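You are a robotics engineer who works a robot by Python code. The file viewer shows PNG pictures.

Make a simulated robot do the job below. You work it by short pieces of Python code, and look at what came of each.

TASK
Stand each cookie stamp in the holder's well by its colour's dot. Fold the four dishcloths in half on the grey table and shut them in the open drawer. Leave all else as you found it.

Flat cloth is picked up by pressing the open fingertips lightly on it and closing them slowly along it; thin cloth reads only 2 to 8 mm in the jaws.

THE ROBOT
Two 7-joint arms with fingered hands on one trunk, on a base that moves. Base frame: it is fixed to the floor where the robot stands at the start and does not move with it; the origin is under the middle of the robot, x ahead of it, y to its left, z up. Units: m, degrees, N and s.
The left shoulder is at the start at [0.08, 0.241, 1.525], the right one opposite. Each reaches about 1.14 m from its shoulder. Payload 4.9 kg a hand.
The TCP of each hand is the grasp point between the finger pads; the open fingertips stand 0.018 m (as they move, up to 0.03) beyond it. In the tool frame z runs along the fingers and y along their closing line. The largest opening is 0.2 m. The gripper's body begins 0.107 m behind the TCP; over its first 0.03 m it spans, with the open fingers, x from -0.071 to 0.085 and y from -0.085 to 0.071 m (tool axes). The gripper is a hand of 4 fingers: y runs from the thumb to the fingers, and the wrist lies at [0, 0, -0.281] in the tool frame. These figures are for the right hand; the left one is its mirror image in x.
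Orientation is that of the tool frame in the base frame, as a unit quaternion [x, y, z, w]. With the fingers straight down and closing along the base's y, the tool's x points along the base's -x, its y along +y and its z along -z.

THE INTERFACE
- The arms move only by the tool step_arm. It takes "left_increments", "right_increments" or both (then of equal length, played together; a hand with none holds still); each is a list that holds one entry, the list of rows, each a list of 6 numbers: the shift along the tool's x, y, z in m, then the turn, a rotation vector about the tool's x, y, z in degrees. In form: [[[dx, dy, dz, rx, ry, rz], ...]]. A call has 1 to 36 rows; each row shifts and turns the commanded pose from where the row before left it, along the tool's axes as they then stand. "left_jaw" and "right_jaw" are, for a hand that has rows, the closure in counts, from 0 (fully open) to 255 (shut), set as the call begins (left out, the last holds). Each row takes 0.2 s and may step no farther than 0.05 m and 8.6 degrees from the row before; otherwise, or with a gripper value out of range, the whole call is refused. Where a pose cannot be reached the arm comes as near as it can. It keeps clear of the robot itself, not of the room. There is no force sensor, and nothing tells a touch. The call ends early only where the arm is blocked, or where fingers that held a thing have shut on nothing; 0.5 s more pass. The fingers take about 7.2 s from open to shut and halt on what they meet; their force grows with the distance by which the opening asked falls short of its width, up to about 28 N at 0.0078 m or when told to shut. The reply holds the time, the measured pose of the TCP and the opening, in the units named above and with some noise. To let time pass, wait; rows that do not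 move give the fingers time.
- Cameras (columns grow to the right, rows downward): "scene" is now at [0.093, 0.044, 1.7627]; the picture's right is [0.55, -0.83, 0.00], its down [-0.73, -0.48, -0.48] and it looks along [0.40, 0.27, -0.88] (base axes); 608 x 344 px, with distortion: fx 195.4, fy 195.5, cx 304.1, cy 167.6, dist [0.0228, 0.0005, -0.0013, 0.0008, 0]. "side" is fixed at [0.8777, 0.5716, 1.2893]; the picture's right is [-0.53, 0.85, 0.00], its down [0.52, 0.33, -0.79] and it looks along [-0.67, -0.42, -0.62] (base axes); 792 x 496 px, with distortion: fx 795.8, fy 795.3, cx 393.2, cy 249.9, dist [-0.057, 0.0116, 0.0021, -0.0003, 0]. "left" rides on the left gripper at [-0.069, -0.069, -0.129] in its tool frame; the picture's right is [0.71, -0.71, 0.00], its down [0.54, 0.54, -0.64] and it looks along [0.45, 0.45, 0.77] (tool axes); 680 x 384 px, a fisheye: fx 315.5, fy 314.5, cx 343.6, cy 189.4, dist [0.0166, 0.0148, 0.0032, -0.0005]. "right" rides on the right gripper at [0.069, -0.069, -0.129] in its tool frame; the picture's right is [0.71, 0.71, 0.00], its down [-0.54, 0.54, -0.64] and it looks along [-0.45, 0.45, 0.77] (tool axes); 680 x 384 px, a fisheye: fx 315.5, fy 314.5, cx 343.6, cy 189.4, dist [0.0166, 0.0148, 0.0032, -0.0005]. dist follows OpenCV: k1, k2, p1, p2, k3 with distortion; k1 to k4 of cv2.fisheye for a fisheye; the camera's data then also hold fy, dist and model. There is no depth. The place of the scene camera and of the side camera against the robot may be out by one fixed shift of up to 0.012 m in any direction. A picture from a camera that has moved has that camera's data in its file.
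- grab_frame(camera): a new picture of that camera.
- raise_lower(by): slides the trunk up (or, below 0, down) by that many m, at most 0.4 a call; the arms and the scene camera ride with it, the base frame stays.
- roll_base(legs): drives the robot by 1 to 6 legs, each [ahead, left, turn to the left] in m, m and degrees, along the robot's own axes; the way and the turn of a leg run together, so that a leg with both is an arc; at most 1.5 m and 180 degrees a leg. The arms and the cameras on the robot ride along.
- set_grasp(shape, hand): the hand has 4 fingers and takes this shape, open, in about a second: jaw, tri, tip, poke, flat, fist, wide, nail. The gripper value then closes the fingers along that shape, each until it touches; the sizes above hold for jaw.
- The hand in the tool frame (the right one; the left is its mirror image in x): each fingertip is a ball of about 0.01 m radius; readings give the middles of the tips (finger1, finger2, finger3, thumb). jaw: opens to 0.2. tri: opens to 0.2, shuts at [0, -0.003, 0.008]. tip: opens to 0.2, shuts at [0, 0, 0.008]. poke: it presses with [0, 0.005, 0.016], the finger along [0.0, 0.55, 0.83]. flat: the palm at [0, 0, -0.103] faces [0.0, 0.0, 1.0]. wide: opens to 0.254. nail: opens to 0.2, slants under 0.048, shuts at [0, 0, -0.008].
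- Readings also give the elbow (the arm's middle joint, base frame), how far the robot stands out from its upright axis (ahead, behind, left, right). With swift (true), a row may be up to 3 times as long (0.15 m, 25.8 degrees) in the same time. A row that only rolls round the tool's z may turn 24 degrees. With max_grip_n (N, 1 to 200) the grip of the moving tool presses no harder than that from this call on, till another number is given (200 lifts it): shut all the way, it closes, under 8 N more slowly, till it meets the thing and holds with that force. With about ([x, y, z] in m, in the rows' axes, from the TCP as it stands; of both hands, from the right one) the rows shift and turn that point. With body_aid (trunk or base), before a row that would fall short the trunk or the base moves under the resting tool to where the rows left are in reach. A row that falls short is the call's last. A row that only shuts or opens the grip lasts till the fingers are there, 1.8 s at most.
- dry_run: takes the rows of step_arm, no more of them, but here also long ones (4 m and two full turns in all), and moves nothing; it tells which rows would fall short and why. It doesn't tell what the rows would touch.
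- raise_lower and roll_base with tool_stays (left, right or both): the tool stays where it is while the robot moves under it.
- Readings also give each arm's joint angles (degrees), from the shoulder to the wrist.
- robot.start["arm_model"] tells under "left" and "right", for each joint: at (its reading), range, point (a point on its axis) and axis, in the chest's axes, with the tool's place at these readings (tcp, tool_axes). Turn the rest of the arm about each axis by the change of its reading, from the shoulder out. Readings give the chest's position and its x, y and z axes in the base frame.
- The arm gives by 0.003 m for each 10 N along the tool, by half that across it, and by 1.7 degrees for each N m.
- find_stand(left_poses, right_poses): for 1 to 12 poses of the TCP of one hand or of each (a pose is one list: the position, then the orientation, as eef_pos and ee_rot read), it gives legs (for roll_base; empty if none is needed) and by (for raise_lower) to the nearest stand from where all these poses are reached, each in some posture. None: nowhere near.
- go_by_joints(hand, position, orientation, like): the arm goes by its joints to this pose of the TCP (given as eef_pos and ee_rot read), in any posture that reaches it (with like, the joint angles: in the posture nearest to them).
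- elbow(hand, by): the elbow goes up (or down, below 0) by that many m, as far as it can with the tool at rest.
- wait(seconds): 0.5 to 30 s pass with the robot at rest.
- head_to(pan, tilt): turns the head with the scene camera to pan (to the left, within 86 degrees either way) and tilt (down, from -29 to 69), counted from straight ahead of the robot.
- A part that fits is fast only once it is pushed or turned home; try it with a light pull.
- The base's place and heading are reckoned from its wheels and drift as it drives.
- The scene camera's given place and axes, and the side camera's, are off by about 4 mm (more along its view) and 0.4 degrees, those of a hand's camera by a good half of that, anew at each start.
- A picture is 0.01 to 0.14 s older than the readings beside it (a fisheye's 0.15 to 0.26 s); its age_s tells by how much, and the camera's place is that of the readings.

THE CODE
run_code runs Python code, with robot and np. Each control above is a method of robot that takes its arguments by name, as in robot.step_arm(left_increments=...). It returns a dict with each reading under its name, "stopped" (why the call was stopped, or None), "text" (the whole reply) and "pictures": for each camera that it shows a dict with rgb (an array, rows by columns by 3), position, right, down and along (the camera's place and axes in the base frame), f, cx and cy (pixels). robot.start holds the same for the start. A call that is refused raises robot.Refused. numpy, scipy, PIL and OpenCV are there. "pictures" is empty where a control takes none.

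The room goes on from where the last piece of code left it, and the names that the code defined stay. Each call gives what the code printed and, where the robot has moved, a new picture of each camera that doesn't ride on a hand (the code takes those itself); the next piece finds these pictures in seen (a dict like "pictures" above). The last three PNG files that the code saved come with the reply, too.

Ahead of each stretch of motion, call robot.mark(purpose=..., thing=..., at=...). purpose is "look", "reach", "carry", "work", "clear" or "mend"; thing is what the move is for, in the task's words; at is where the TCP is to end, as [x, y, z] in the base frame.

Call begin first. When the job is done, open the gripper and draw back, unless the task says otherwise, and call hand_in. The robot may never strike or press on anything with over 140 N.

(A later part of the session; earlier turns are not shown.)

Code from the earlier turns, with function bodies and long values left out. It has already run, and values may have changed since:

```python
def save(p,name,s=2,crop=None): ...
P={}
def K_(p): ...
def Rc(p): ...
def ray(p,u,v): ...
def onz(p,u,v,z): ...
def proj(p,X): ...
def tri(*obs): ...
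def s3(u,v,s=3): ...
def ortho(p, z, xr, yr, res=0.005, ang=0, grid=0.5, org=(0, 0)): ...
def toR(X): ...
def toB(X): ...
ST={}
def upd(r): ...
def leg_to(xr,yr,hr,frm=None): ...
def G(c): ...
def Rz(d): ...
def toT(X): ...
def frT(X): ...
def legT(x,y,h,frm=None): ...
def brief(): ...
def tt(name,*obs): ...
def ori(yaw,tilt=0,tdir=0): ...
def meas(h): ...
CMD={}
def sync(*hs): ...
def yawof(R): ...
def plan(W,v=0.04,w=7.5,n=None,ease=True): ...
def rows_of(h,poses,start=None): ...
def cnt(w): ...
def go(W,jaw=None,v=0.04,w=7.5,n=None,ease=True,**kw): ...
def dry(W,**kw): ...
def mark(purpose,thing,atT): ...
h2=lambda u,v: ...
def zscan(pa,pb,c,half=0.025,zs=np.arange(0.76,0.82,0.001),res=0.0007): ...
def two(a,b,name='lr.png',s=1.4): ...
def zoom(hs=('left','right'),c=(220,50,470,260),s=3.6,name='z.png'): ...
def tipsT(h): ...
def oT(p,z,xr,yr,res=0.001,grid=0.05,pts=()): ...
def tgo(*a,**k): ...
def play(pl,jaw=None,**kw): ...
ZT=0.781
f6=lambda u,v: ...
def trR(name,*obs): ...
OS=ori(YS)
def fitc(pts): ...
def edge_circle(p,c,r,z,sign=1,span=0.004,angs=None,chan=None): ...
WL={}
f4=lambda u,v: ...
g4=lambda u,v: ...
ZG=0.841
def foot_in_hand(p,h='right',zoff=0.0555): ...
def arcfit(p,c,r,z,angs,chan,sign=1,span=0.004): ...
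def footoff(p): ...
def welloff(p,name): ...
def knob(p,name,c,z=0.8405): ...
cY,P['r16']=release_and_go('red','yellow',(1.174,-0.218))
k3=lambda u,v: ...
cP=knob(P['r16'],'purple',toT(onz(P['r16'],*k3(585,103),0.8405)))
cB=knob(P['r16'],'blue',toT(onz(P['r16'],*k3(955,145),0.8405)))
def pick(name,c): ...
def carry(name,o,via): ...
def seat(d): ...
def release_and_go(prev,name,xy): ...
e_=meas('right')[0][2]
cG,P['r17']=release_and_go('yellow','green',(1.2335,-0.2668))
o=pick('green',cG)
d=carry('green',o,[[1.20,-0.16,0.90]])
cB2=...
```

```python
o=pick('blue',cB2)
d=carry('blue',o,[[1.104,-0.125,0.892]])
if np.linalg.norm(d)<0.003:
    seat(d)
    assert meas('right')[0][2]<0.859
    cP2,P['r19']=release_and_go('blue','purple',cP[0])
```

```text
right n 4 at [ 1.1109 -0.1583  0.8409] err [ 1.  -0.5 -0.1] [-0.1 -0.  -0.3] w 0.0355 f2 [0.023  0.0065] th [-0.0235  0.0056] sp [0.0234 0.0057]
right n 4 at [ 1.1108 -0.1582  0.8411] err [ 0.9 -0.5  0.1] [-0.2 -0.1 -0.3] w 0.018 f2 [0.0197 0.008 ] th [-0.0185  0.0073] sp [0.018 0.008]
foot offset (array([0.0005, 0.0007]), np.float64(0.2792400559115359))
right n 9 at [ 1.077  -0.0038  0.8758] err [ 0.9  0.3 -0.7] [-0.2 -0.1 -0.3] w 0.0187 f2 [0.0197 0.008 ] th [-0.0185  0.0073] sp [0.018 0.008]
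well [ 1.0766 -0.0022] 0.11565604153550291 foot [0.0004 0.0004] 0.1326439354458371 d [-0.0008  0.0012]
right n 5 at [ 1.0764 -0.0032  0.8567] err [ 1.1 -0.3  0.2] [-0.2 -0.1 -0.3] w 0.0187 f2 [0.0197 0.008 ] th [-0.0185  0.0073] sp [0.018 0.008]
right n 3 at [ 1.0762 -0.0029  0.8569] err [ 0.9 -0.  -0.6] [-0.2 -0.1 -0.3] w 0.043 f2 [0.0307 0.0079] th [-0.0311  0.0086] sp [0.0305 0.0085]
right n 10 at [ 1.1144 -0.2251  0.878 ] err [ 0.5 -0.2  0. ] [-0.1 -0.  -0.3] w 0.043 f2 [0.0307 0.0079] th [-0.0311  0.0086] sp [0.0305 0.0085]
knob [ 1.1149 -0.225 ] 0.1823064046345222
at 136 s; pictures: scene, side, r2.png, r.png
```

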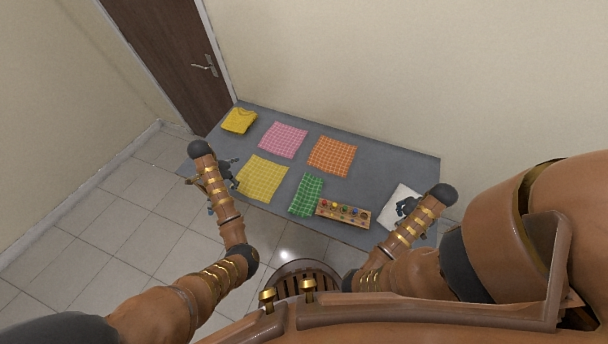

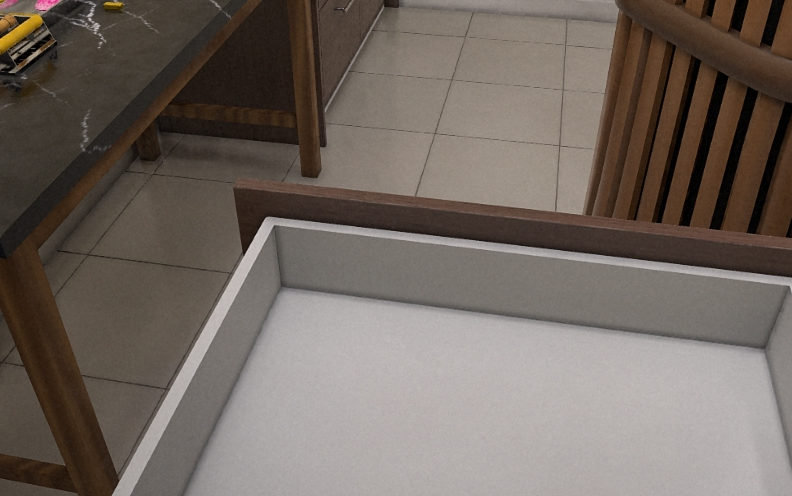

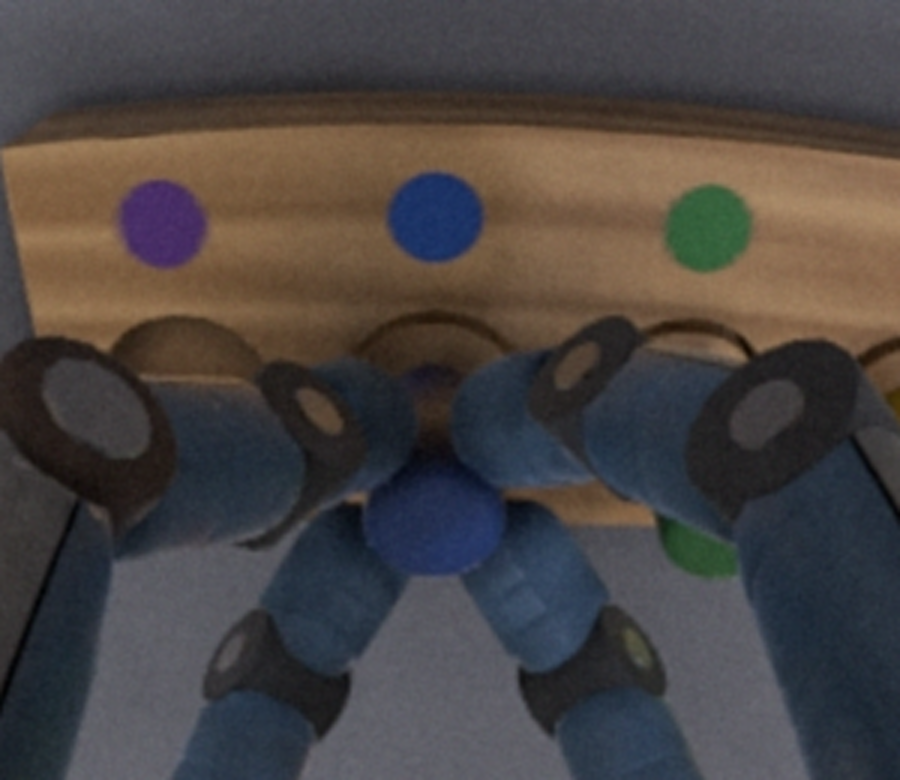

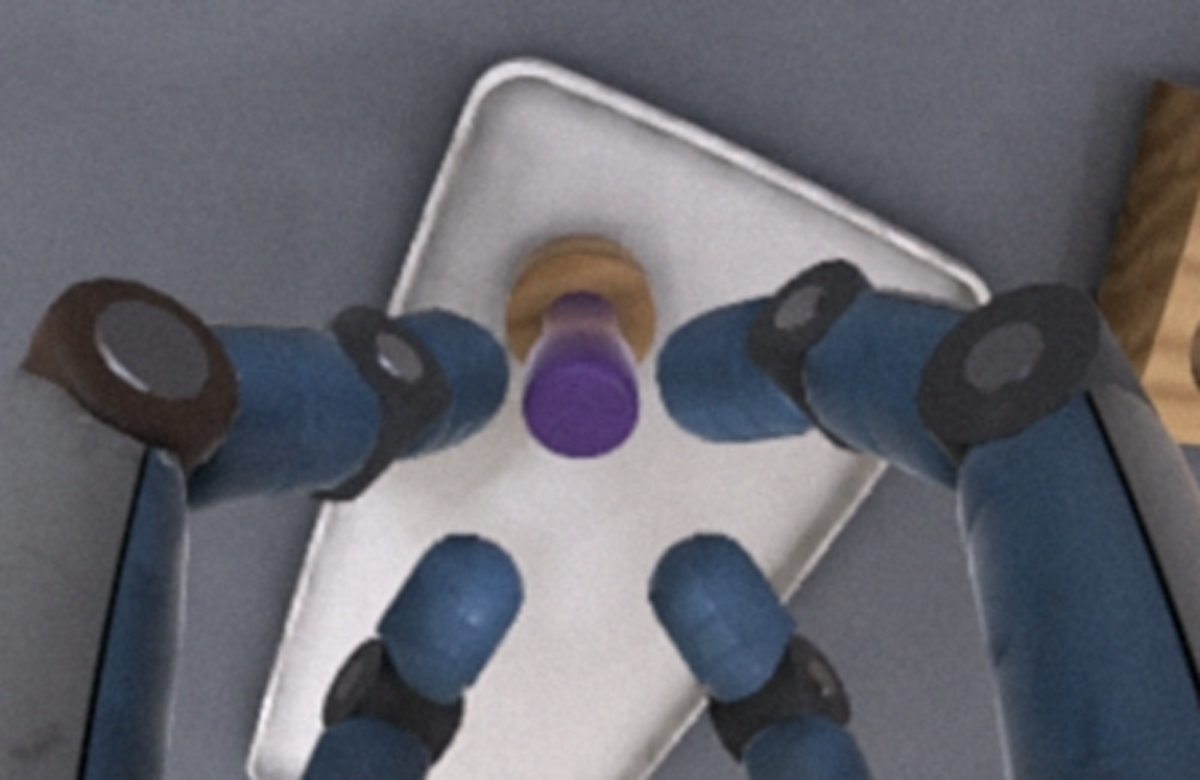

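```python
o=pick('purple',cP2)
d=carry('purple',o,[[1.108,-0.185,0.892]])
if np.linalg.norm(d)<0.003:
    seat(d)
    assert meas('right')[0][2]<0.859
    p=CMD['right'][0]
    mark('clear','purple cookie stamp',[1.13,0.03,0.93])
    go({'right':[([p[0],p[1],0.8575],OS)]},n=3,ease=False,jaw={'right':0.042})
    go({'right':[([p[0],p[1],0.89],OS),([1.10,-0.02,0.925],OS),([1.11,0.05,0.935],OS)]},v=[0.018,0.03,0.04],jaw={'right':0.06})
    P['r20']=G('right'); save(P['r20'],'r.png',2); brief()
```

```text
right n 4 at [ 1.1154 -0.2252  0.8411] err [0.9 0.2 0.1] [-0.1 -0.  -0.3] w 0.0358 f2 [0.0223 0.0061] th [-0.0237  0.006 ] sp [0.0224 0.0058]
right n 4 at [ 1.1151 -0.2247  0.8411] err [0.7 0.6 0.1] [-0.1 -0.  -0.3] w 0.0199 f2 [0.0174 0.008 ] th [-0.0193  0.0085] sp [0.0187 0.0086]
foot offset (array([-0.001 , -0.0008]), np.float64(0.14431548077752965))
right n 9 at [ 1.0845 -0.0542  0.876 ] err [ 1.1  0.4 -0.5] [-0.2 -0.1 -0.3] w 0.019 f2 [0.0183 0.0081] th [-0.0193  0.0085] sp [0.0204 0.0079]
well [ 1.0829 -0.0549] 0.10268966562921103 foot [-0.0013 -0.0008] 0.13855077938840393 d [-0.0003  0.0001]
right n 5 at [ 1.0841 -0.0543  0.8569] err [1.1 0.2 0.4] [-0.2 -0.1 -0.3] w 0.0192 f2 [0.0183 0.0083] th [-0.0193  0.0085] sp [0.0192 0.0087]
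right n 3 at [ 1.084  -0.0541  0.8566] err [ 0.9  0.3 -0.9] [-0.2 -0.1 -0.3] w 0.041 f2 [0.0306 0.0076] th [-0.0311  0.0083] sp [0.0309 0.0082]
right n 7 at [1.1106 0.0507 0.9345] err [ 0.6  0.7 -0.5] [-0.5 -0.  -0.3] w 0.0588 f2 [0.0403 0.0085] th [-0.0397  0.0089] sp [0.0402 0.0087]
left T [0.9296 0.6194 0.9193] w 0.0451 tip q [-41.4, 17.1, 54.3, 99.6, -14.5, -109.2, -131.2] elbT [0.67 0.31 1.1 ]
right T [1.1106 0.0507 0.9345] w 0.0588 jaw q [67.1, -15.8, -48.3, 125.1, -13.3, -113.8, -42.2] elbT [ 0.72 -0.02  1.09]
base T [0.58  0.054] 34.8 chest z 1.5239 t 147.4
at 147 s; pictures: scene, side, r2.png, r.png
```

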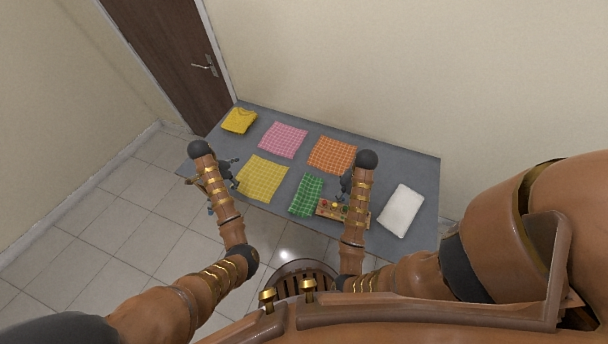

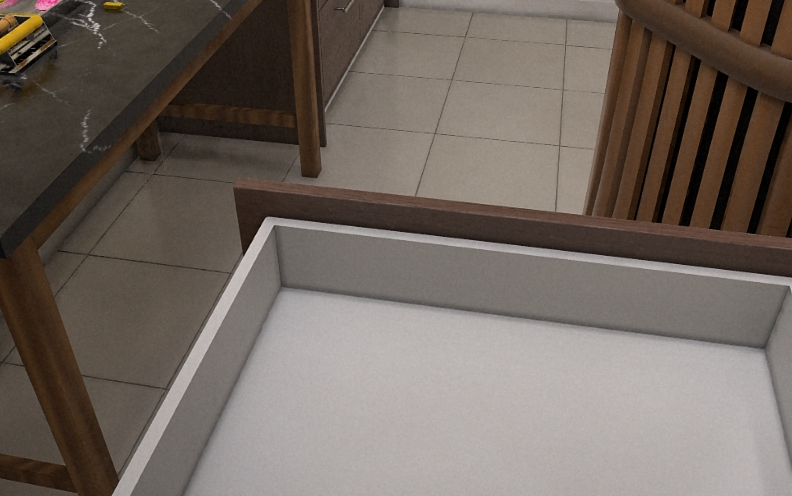

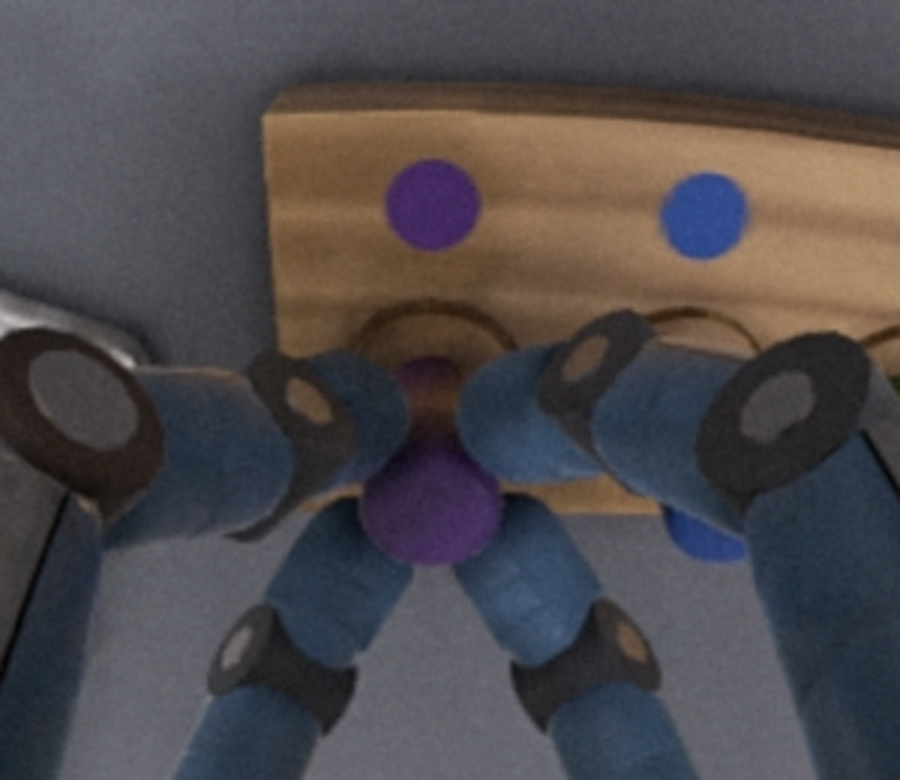

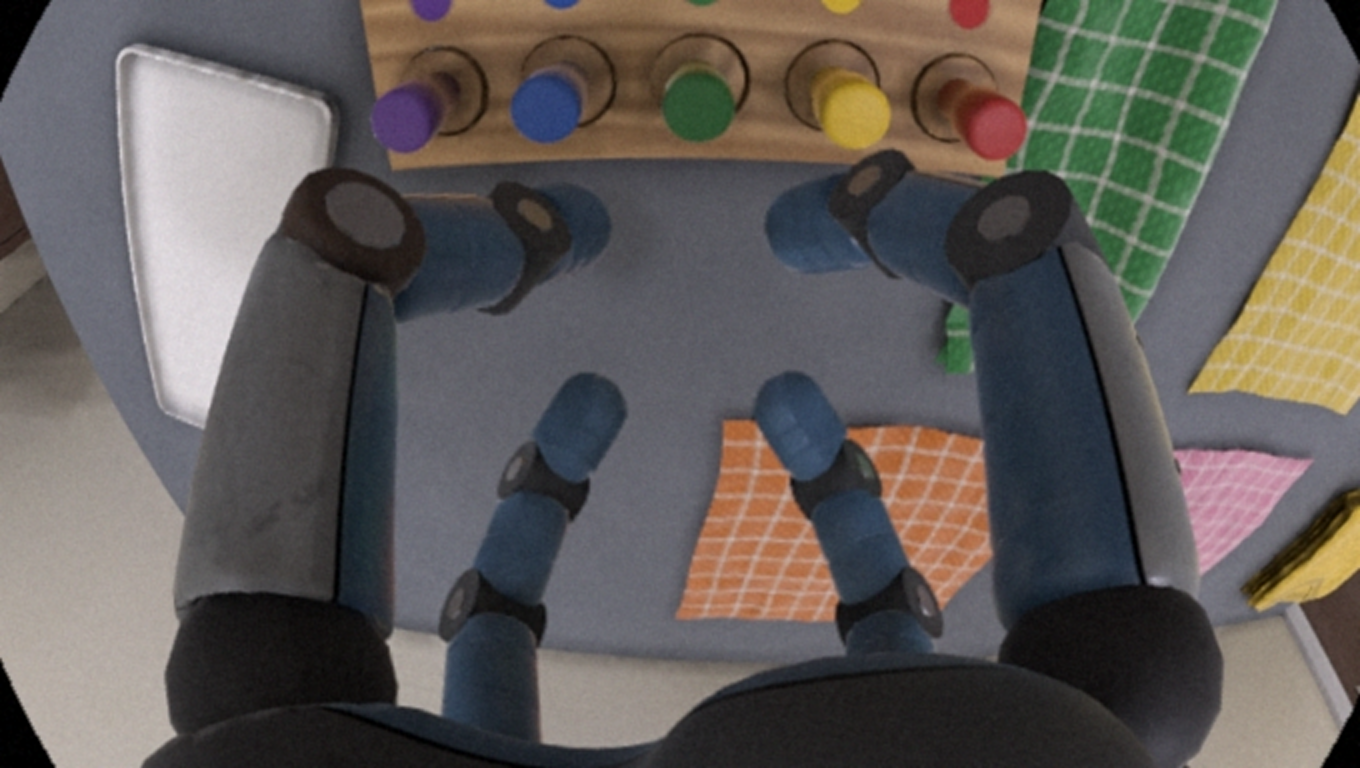

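```python
mark('reach','pink dishcloth',[1.295,0.45,0.86])
upd(robot.set_grasp(shape='tip',hand='right'))
upd(robot.roll_base(legs=[legT(0.65,0.55,0)]))
upd(robot.head_to(pan=0,tilt=55))
brief(); sync()
P['h']=G('scene')
save(np.hstack([oT(p,0.785,(0.9,1.68),(0.0,0.85),0.001,0.05) for p in (P['h'],G('right'))]),'m0.png',1)
OR=ori(0); OL=ori(180)
dry({'right':[([1.295,0.45,0.86],OR),([1.23,0.45,0.87],OR),([1.45,0.45,0.80],OR),([0.98,0.45,0.86],OR),([1.09,0.45,0.90],OR)],'left':[([1.295,0.72,0.86],OL),([1.23,0.72,0.87],OL),([1.45,0.72,0.80],OL),([0.98,0.72,0.86],OL),([1.09,0.72,0.90],OL)]})
```

```text
left T [1.2648 0.8139 0.9193] w 0.0451 tip q [-41.4, 17.2, 54.3, 99.6, -14.6, -109.2, -131.2] elbT [0.87 0.71 1.1 ]
right T [1.0902 0.2429 0.9339] w 0.1999 tip q [67.2, -15.8, -48.2, 125.1, -13.0, -113.6, -42.3] elbT [0.73 0.4  1.09]
base T [0.658 0.543] 0.1 chest z 1.5241 t 153.0
41 every row is in reach
left fingertips at the last pose, as now bent (base frame): [[-1.017, 0.615, 0.913], [-1.04, 0.762, 0.892], [-1.123, 0.886, 0.913], [-1.1, 0.738, 0.892]]
right fingertips at the last pose, as now bent (base frame): [[-0.765, 0.713, 0.913], [-0.921, 0.809, 0.892], [-0.872, 0.984, 0.913], [-0.716, 0.889, 0.892]]
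at 153 s; pictures: scene, side, m0.png
```

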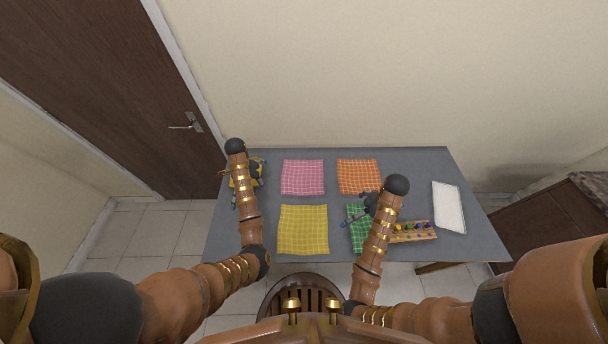

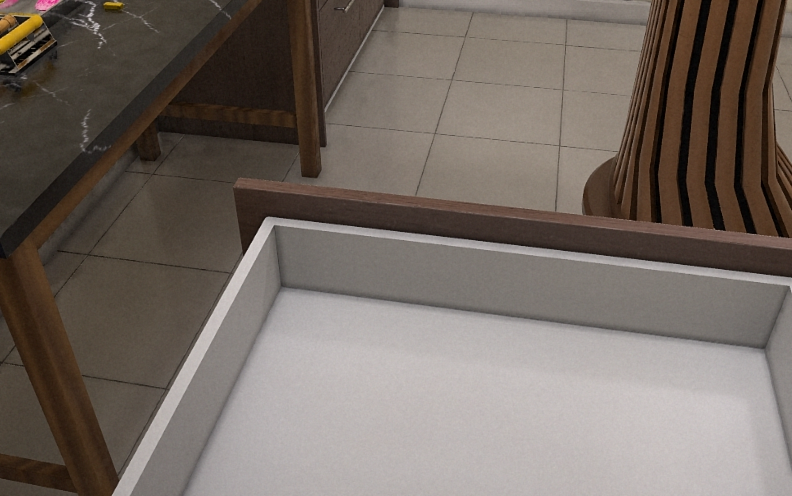

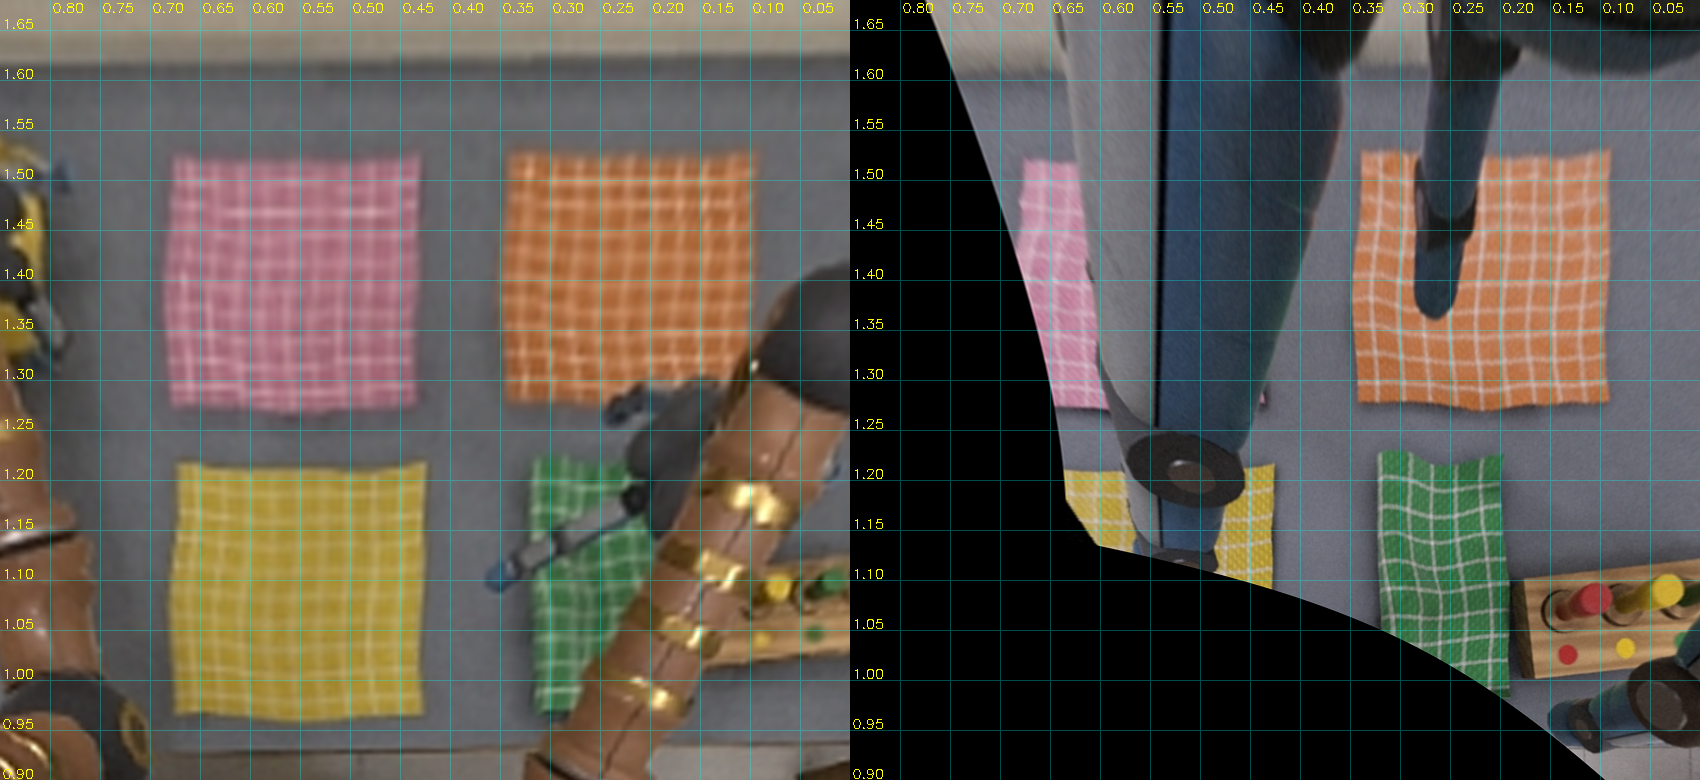

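```python
def hv(name='m0.png',z=0.785,half=0.07,res=0.0003):
    ims=[]
    for h in('left','right'):
        p=G(h); P['last_'+h]=p; c=meas(h)[0]
        ims.append(oT(p,z,(round(c[0]-half,3),round(c[0]-half,3)+2*half-1e-6),(round(c[1]-half,3),round(c[1]-half,3)+2*half-1e-6),res,0.01,tipsT(h)[[1,3]]))
    n=min(i.shape[0] for i in ims); save(np.hstack([i[:n] for i in ims]),name,1)
go({'right':[([1.286,0.454,0.85],OR)],'left':[([1.286,0.660,0.85],OL)]},jaw={'right':0.046,'left':0.046},n=26,max_grip_n=200)
hv(res=0.0002); two(P['last_left'],P['last_right'],s=1.2)
```

```text
right n 26 at [1.2862 0.4539 0.8503] err [ 0.2 -0.1  0.3] [-0.1  0.1 -0.2] w 0.0463 f2 [0.0321 0.0075] th [-0.0328  0.0081] sp [ 0.1456 -0.0132]
left n 26 at [1.2857 0.6602 0.8505] err [-0.3  0.2  0.5] [ 0.3  0.1 -0.2] w 0.0458 f2 [0.0321 0.0077] th [-0.0328  0.0078] sp [-0.1447 -0.0137]
at 159 s; pictures: scene, side, m0.png, lr.png
```

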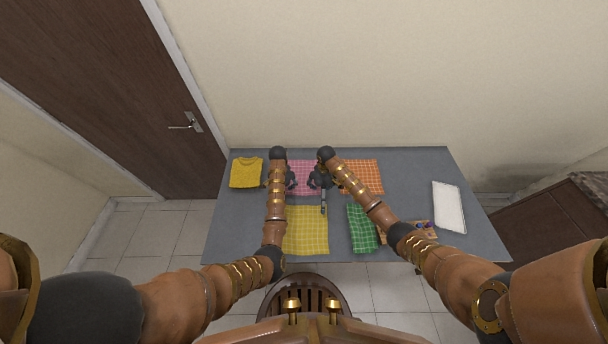

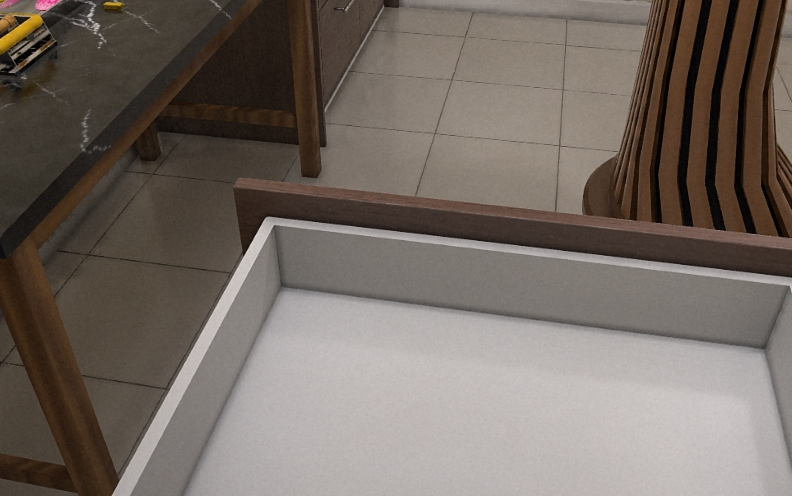

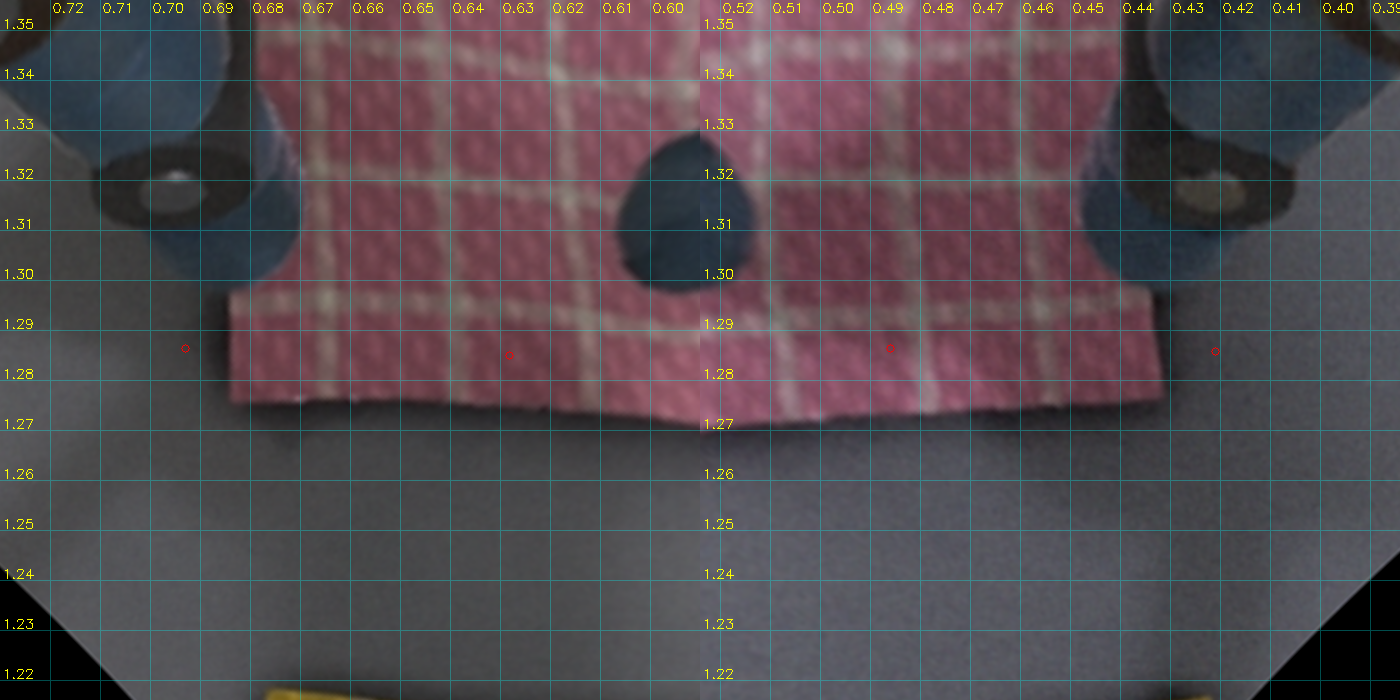

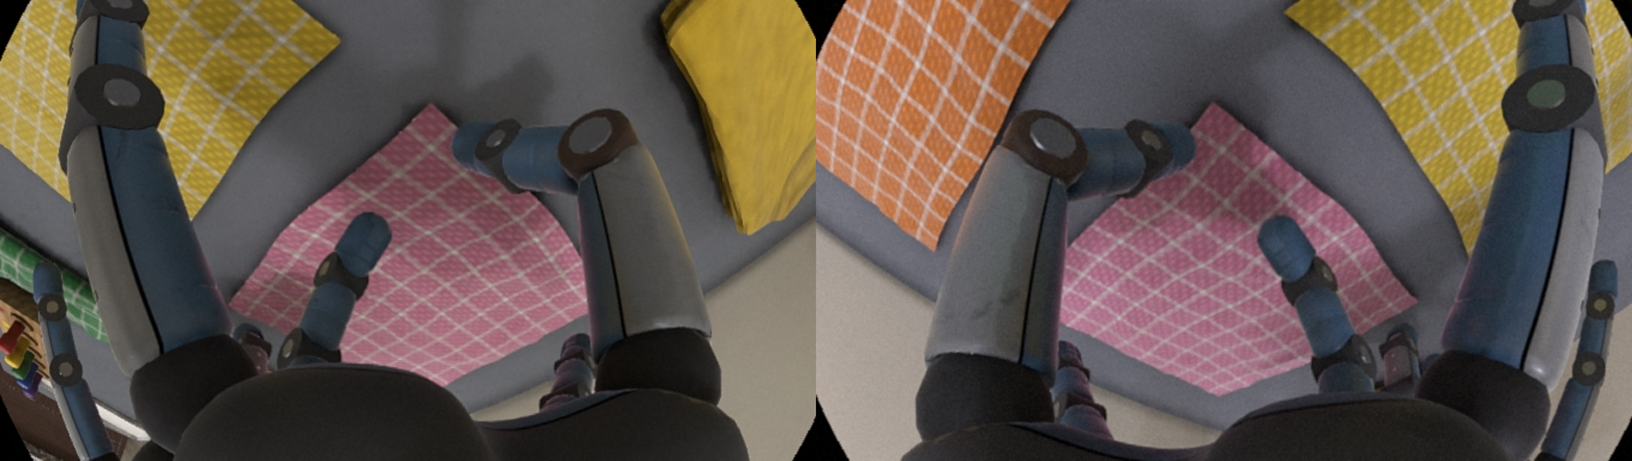

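```python
def pinch(cl,cr,OL_,OR_,thing,z0=0.7978,z1=0.7972,inw=0.008):
    cl=np.array(cl,float); cr=np.array(cr,float); u=(cr-cl)/np.linalg.norm(cr-cl)
    mark('reach',thing,[*cr,z0])
    go({'left':[([*cl,0.812],OL_),([*cl,z0],OL_)],'right':[([*cr,0.812],OR_),([*cr,z0],OR_)]},v=[0.02,0.006])
    mark('work',thing,[*(cr-u*inw),z1])
    tgo({'left':[([*(cl+u*inw),z1],OL_)],'right':[([*(cr-u*inw),z1],OR_)]},n=11,ease=False,jaw={'left':0,'right':0})
    zoom(s=3)
pinch((1.289,0.663),(1.289,0.454),OL,OR,'pink dishcloth')
```

```text
left n 6 at [1.2893 0.6629 0.7995] err [ 0.3 -0.1  1.7] [ 0.1  0.1 -0.2] w 0.0461 f2 [0.0321 0.0077] th [-0.0328  0.0078] sp [-0.1447 -0.0137]
right n 6 at [1.2893 0.4541 0.7996] err [0.3 0.1 1.8] [-0.1  0.1 -0.2] w 0.0461 f2 [0.0321 0.0075] th [-0.0328  0.0081] sp [ 0.1456 -0.0132]
left n 11 at [1.2896 0.6562 0.7995] err [0.6 1.2 2.3] [0. 0. 0.] w 0.0 f2 [0.0126 0.0079] th [0.001  0.0077] sp [-0.1221  0.0022]
right n 11 at [1.2893 0.4616 0.797 ] err [ 0.3 -0.4 -0.2] [-0.1  0.1 -0.2] w 0.0139 f2 [0.0218 0.0051] th [0.003  0.0038] sp [0.1168 0.0075]
at 165 s; pictures: scene, side, z.png
```

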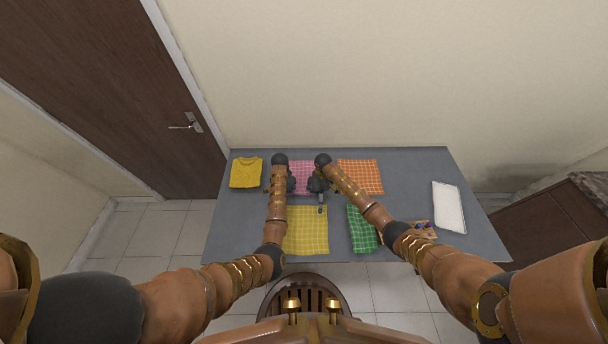

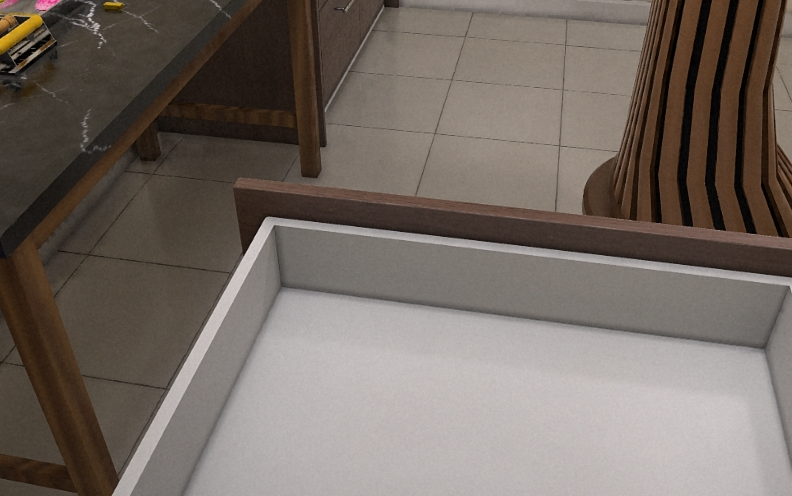

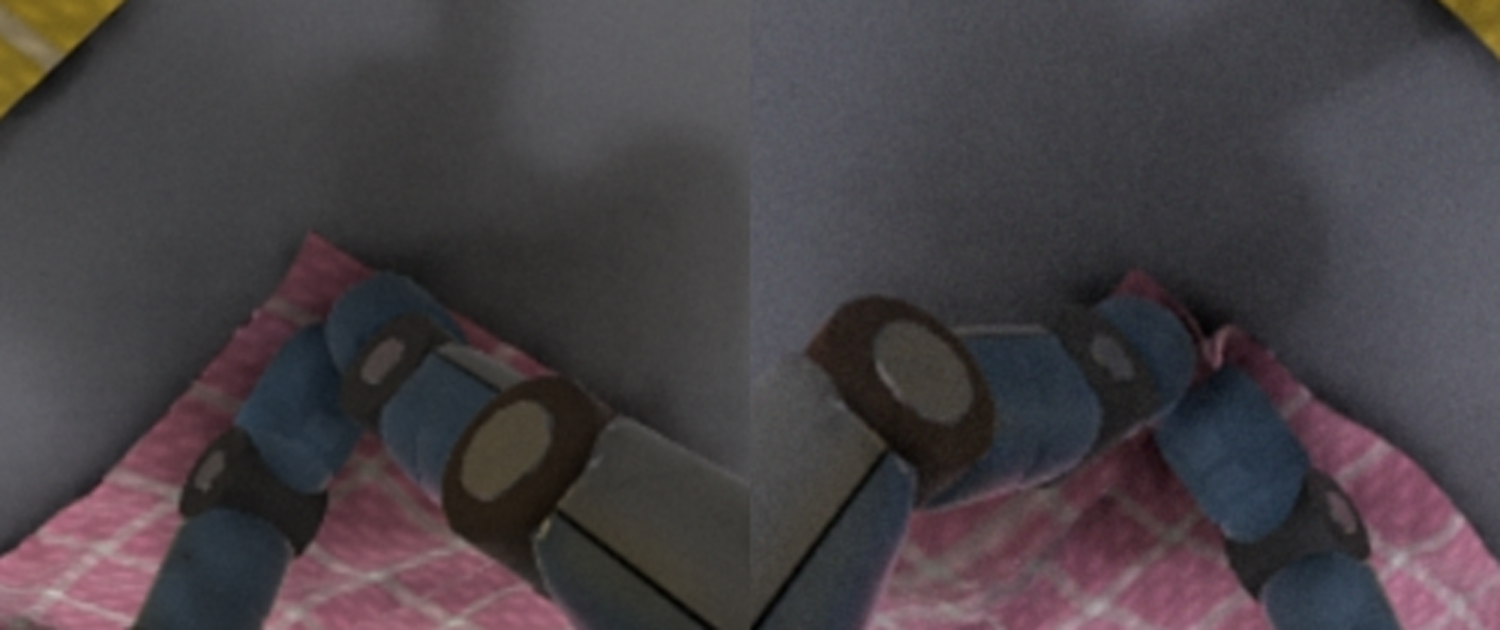

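```python
print(ST['left_fingertips'])
two(P['last_left'],P['last_right'])
pts=list(tipsT('left'))+list(tipsT('right'))
save(np.hstack([oT(p,0.785,(1.24,1.46),(0.42,0.72),0.0004,0.02,pts) for p in (P['last_left'],P['last_right'])]),'m0.png',1)
```

```text
[[-0.1221, 0.0004, 0.0022], [-0.0008, 0.0126, 0.0079], [0.1234, 0.0002, 0.0025], [0.0, 0.001, 0.0077]]
at 165 s; pictures: lr.png, m0.png
```

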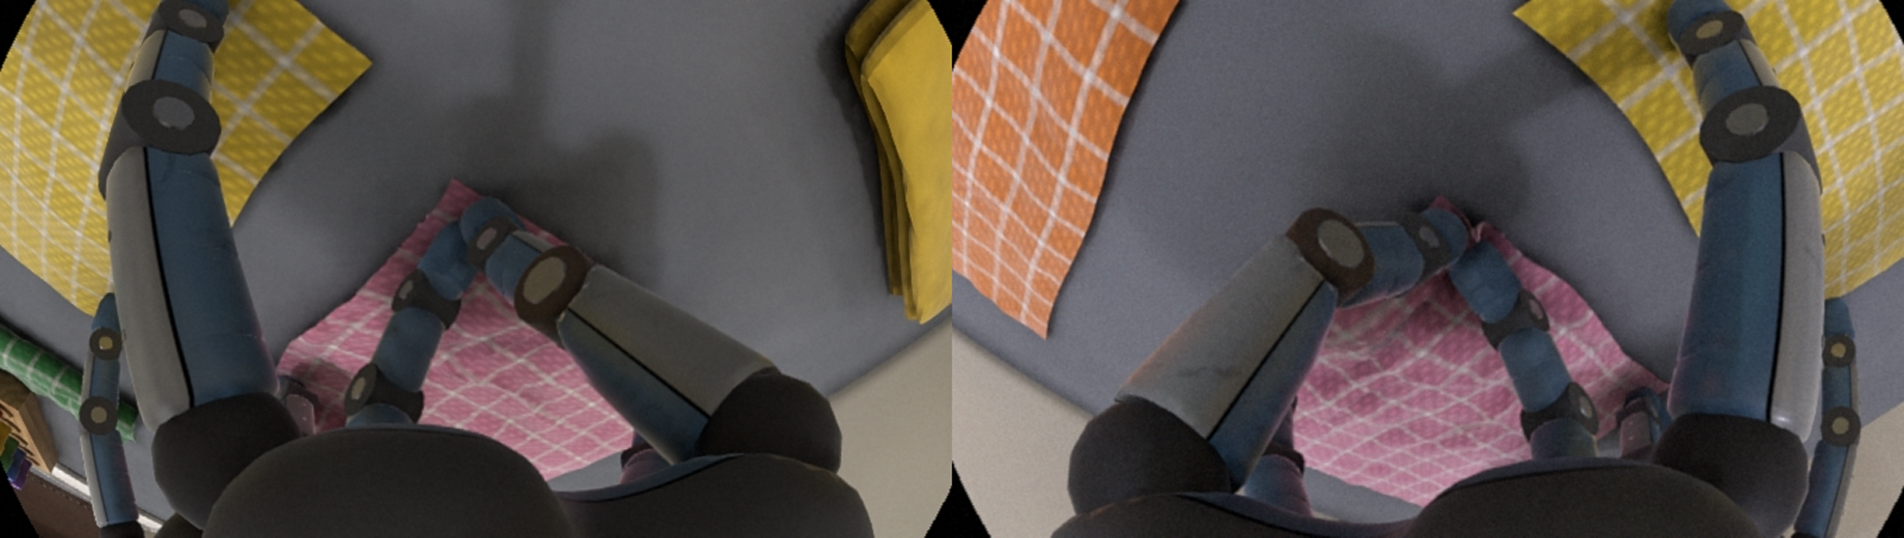

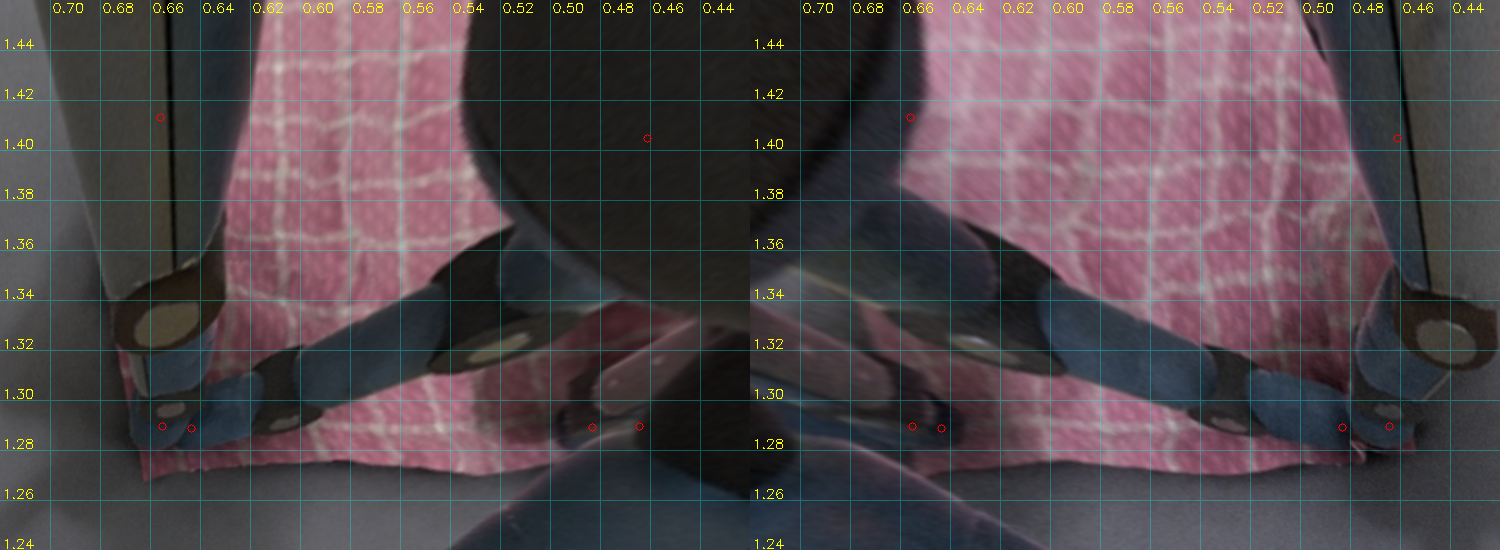

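```python
mark('mend','pink dishcloth',[1.287,0.655,0.798])
go({'left':[([1.289,0.655,0.812],OL),([1.288,0.655,0.822],OL)]},n=10,ease=False,jaw={'left':0.06})
hv(res=0.0002)
```

```text
left n 10 at [1.2881 0.6563 0.8215] err [ 0.1  1.3 -0.5] [ 0.1  0.1 -0.2] w 0.0595 f2 [0.0398 0.0077] th [-0.04    0.0091] sp [-0.1456 -0.0126]
at 168 s; pictures: scene, side, m0.png
```

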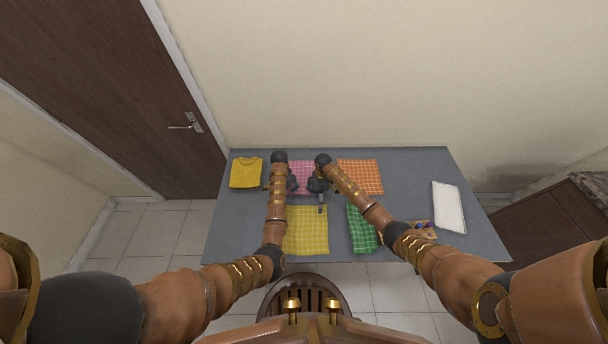

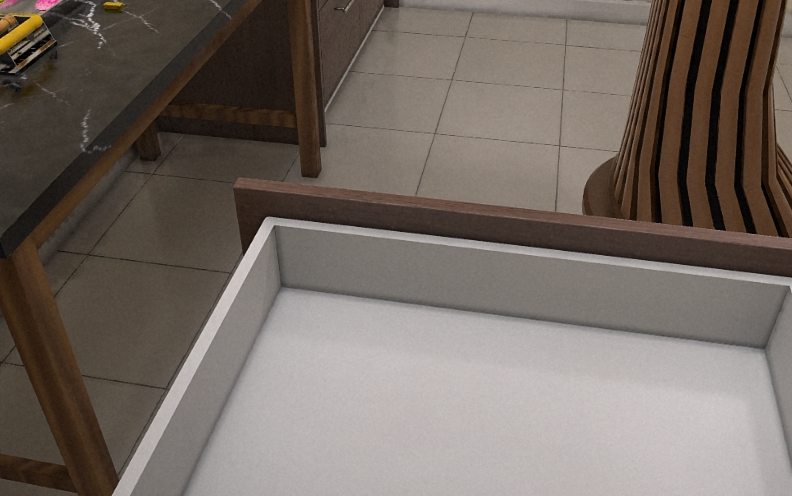

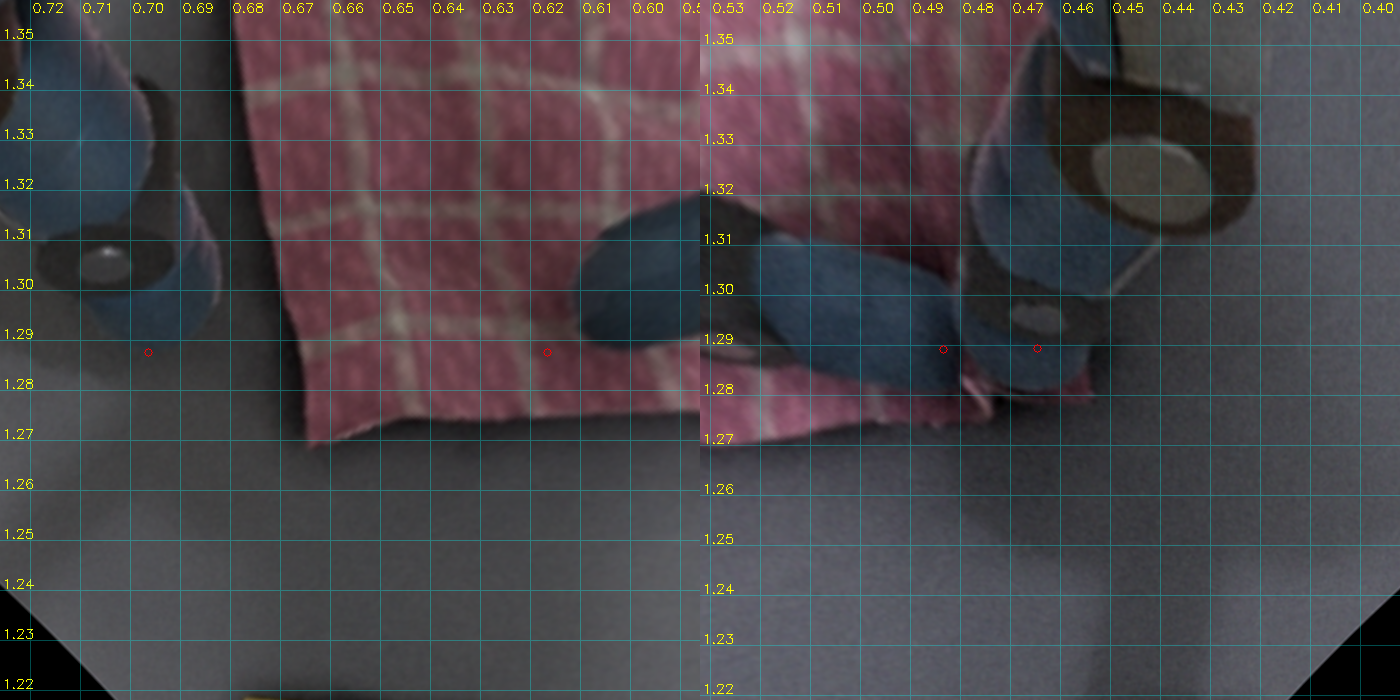

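```python
go({'left':[([1.286,0.637,0.811],OL),([1.286,0.637,0.7975],OL)]},v=[0.012,0.006])
tgo({'left':[([1.286,0.627,0.7968],OL)]},n=13,ease=False,jaw={'left':0})
zoom(s=3)
```

```text
left n 6 at [1.2863 0.6372 0.7994] err [0.3 0.2 1.9] [-0.1  0.1 -0.2] w 0.0602 f2 [0.0385 0.0082] th [-0.0403  0.008 ] sp [-0.1456 -0.0126]
left n 13 at [1.2867 0.6286 0.7981] err [0.7 1.6 1.3] [-0.1  0.1 -0.2] w 0.0154 f2 [0.0269 0.0043] th [0.0085 0.0033] sp [-0.1161  0.0056]
at 175 s; pictures: scene, side, z.png
```

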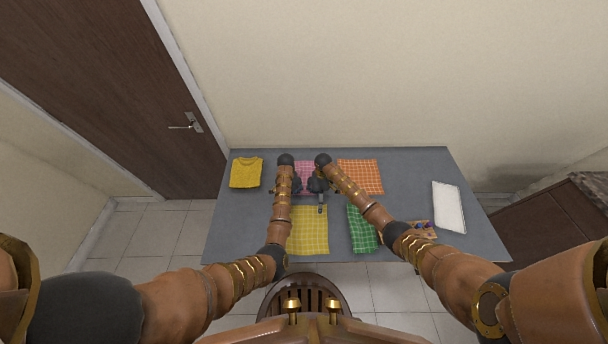

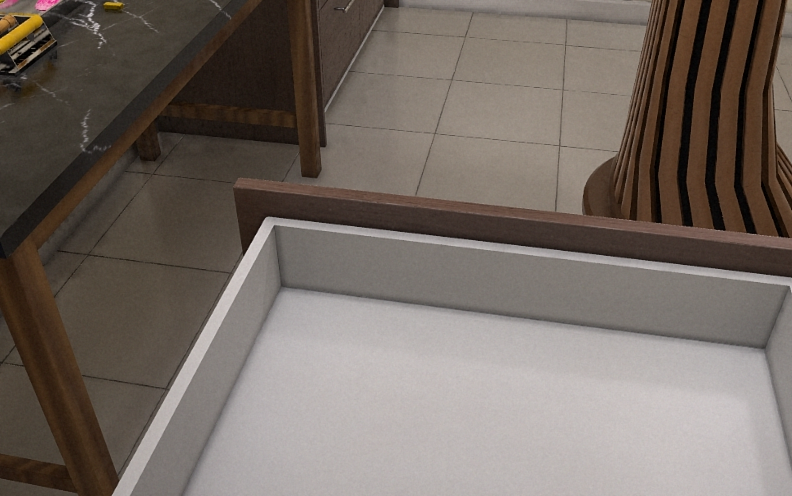

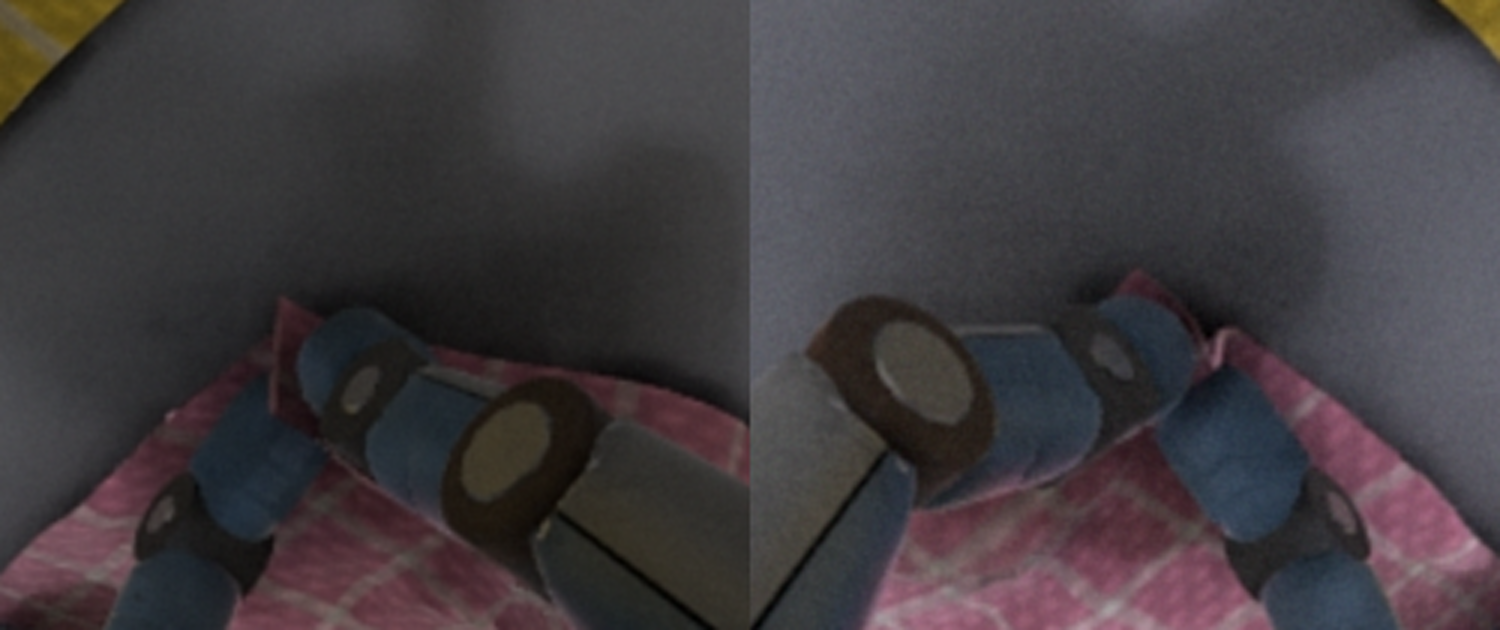

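```python
def foldpath(xe,pre=(),end=0.088):
    return list(pre)+[(xe-0.172,0.094),(xe-0.135,0.104),(xe-0.108,0.07),(xe-end,0.025)]
def dofold(path,yl,yr,thing,v=0.02):
    mark('work','fold the '+thing,[path[-1][0],yr,ZT+0.006+path[-1][1]])
    tgo({'left':[([x,yl,ZT+0.006+h],OL) for x,h in path],'right':[([x,yr,ZT+0.006+h],OR) for x,h in path]},v=v)
def look2(xr,yr,z=0.792,res=0.0005,name='m0.png',raw=True):
    for h in('left','right'): P['last_'+h]=G(h)
    pts=list(tipsT('left'))+list(tipsT('right'))
    save(np.hstack([oT(P['last_'+h],z,xr,yr,res,0.02,pts) for h in('left','right')]),name,1)
    if raw: two(P['last_left'],P['last_right'],s=1.2)
dofold(foldpath(1.457,[(1.283,0.035),(1.24,0.073),(1.25,0.083)]),0.639,0.461,'pink dishcloth',v=[0.012,0.016,0.012,0.02,0.02,0.02,0.02])
look2((1.28,1.52),(0.39,0.73))
```

```text
left n 17 at [1.3692 0.6394 0.811 ] err [ 0.2  0.4 -1. ] [ 0.1  0.1 -0.2] w 0.0151 f2 [0.0269 0.0043] th [0.0085 0.0033] sp [-0.1161  0.0056]
right n 17 at [1.3692 0.461  0.8119] err [ 0.2 -0.  -0.1] [-0.1  0.2 -0.2] w 0.0139 f2 [0.0218 0.0051] th [0.003  0.0038] sp [0.1168 0.0075]
at 179 s; pictures: scene, side, m0.png, lr.png
```

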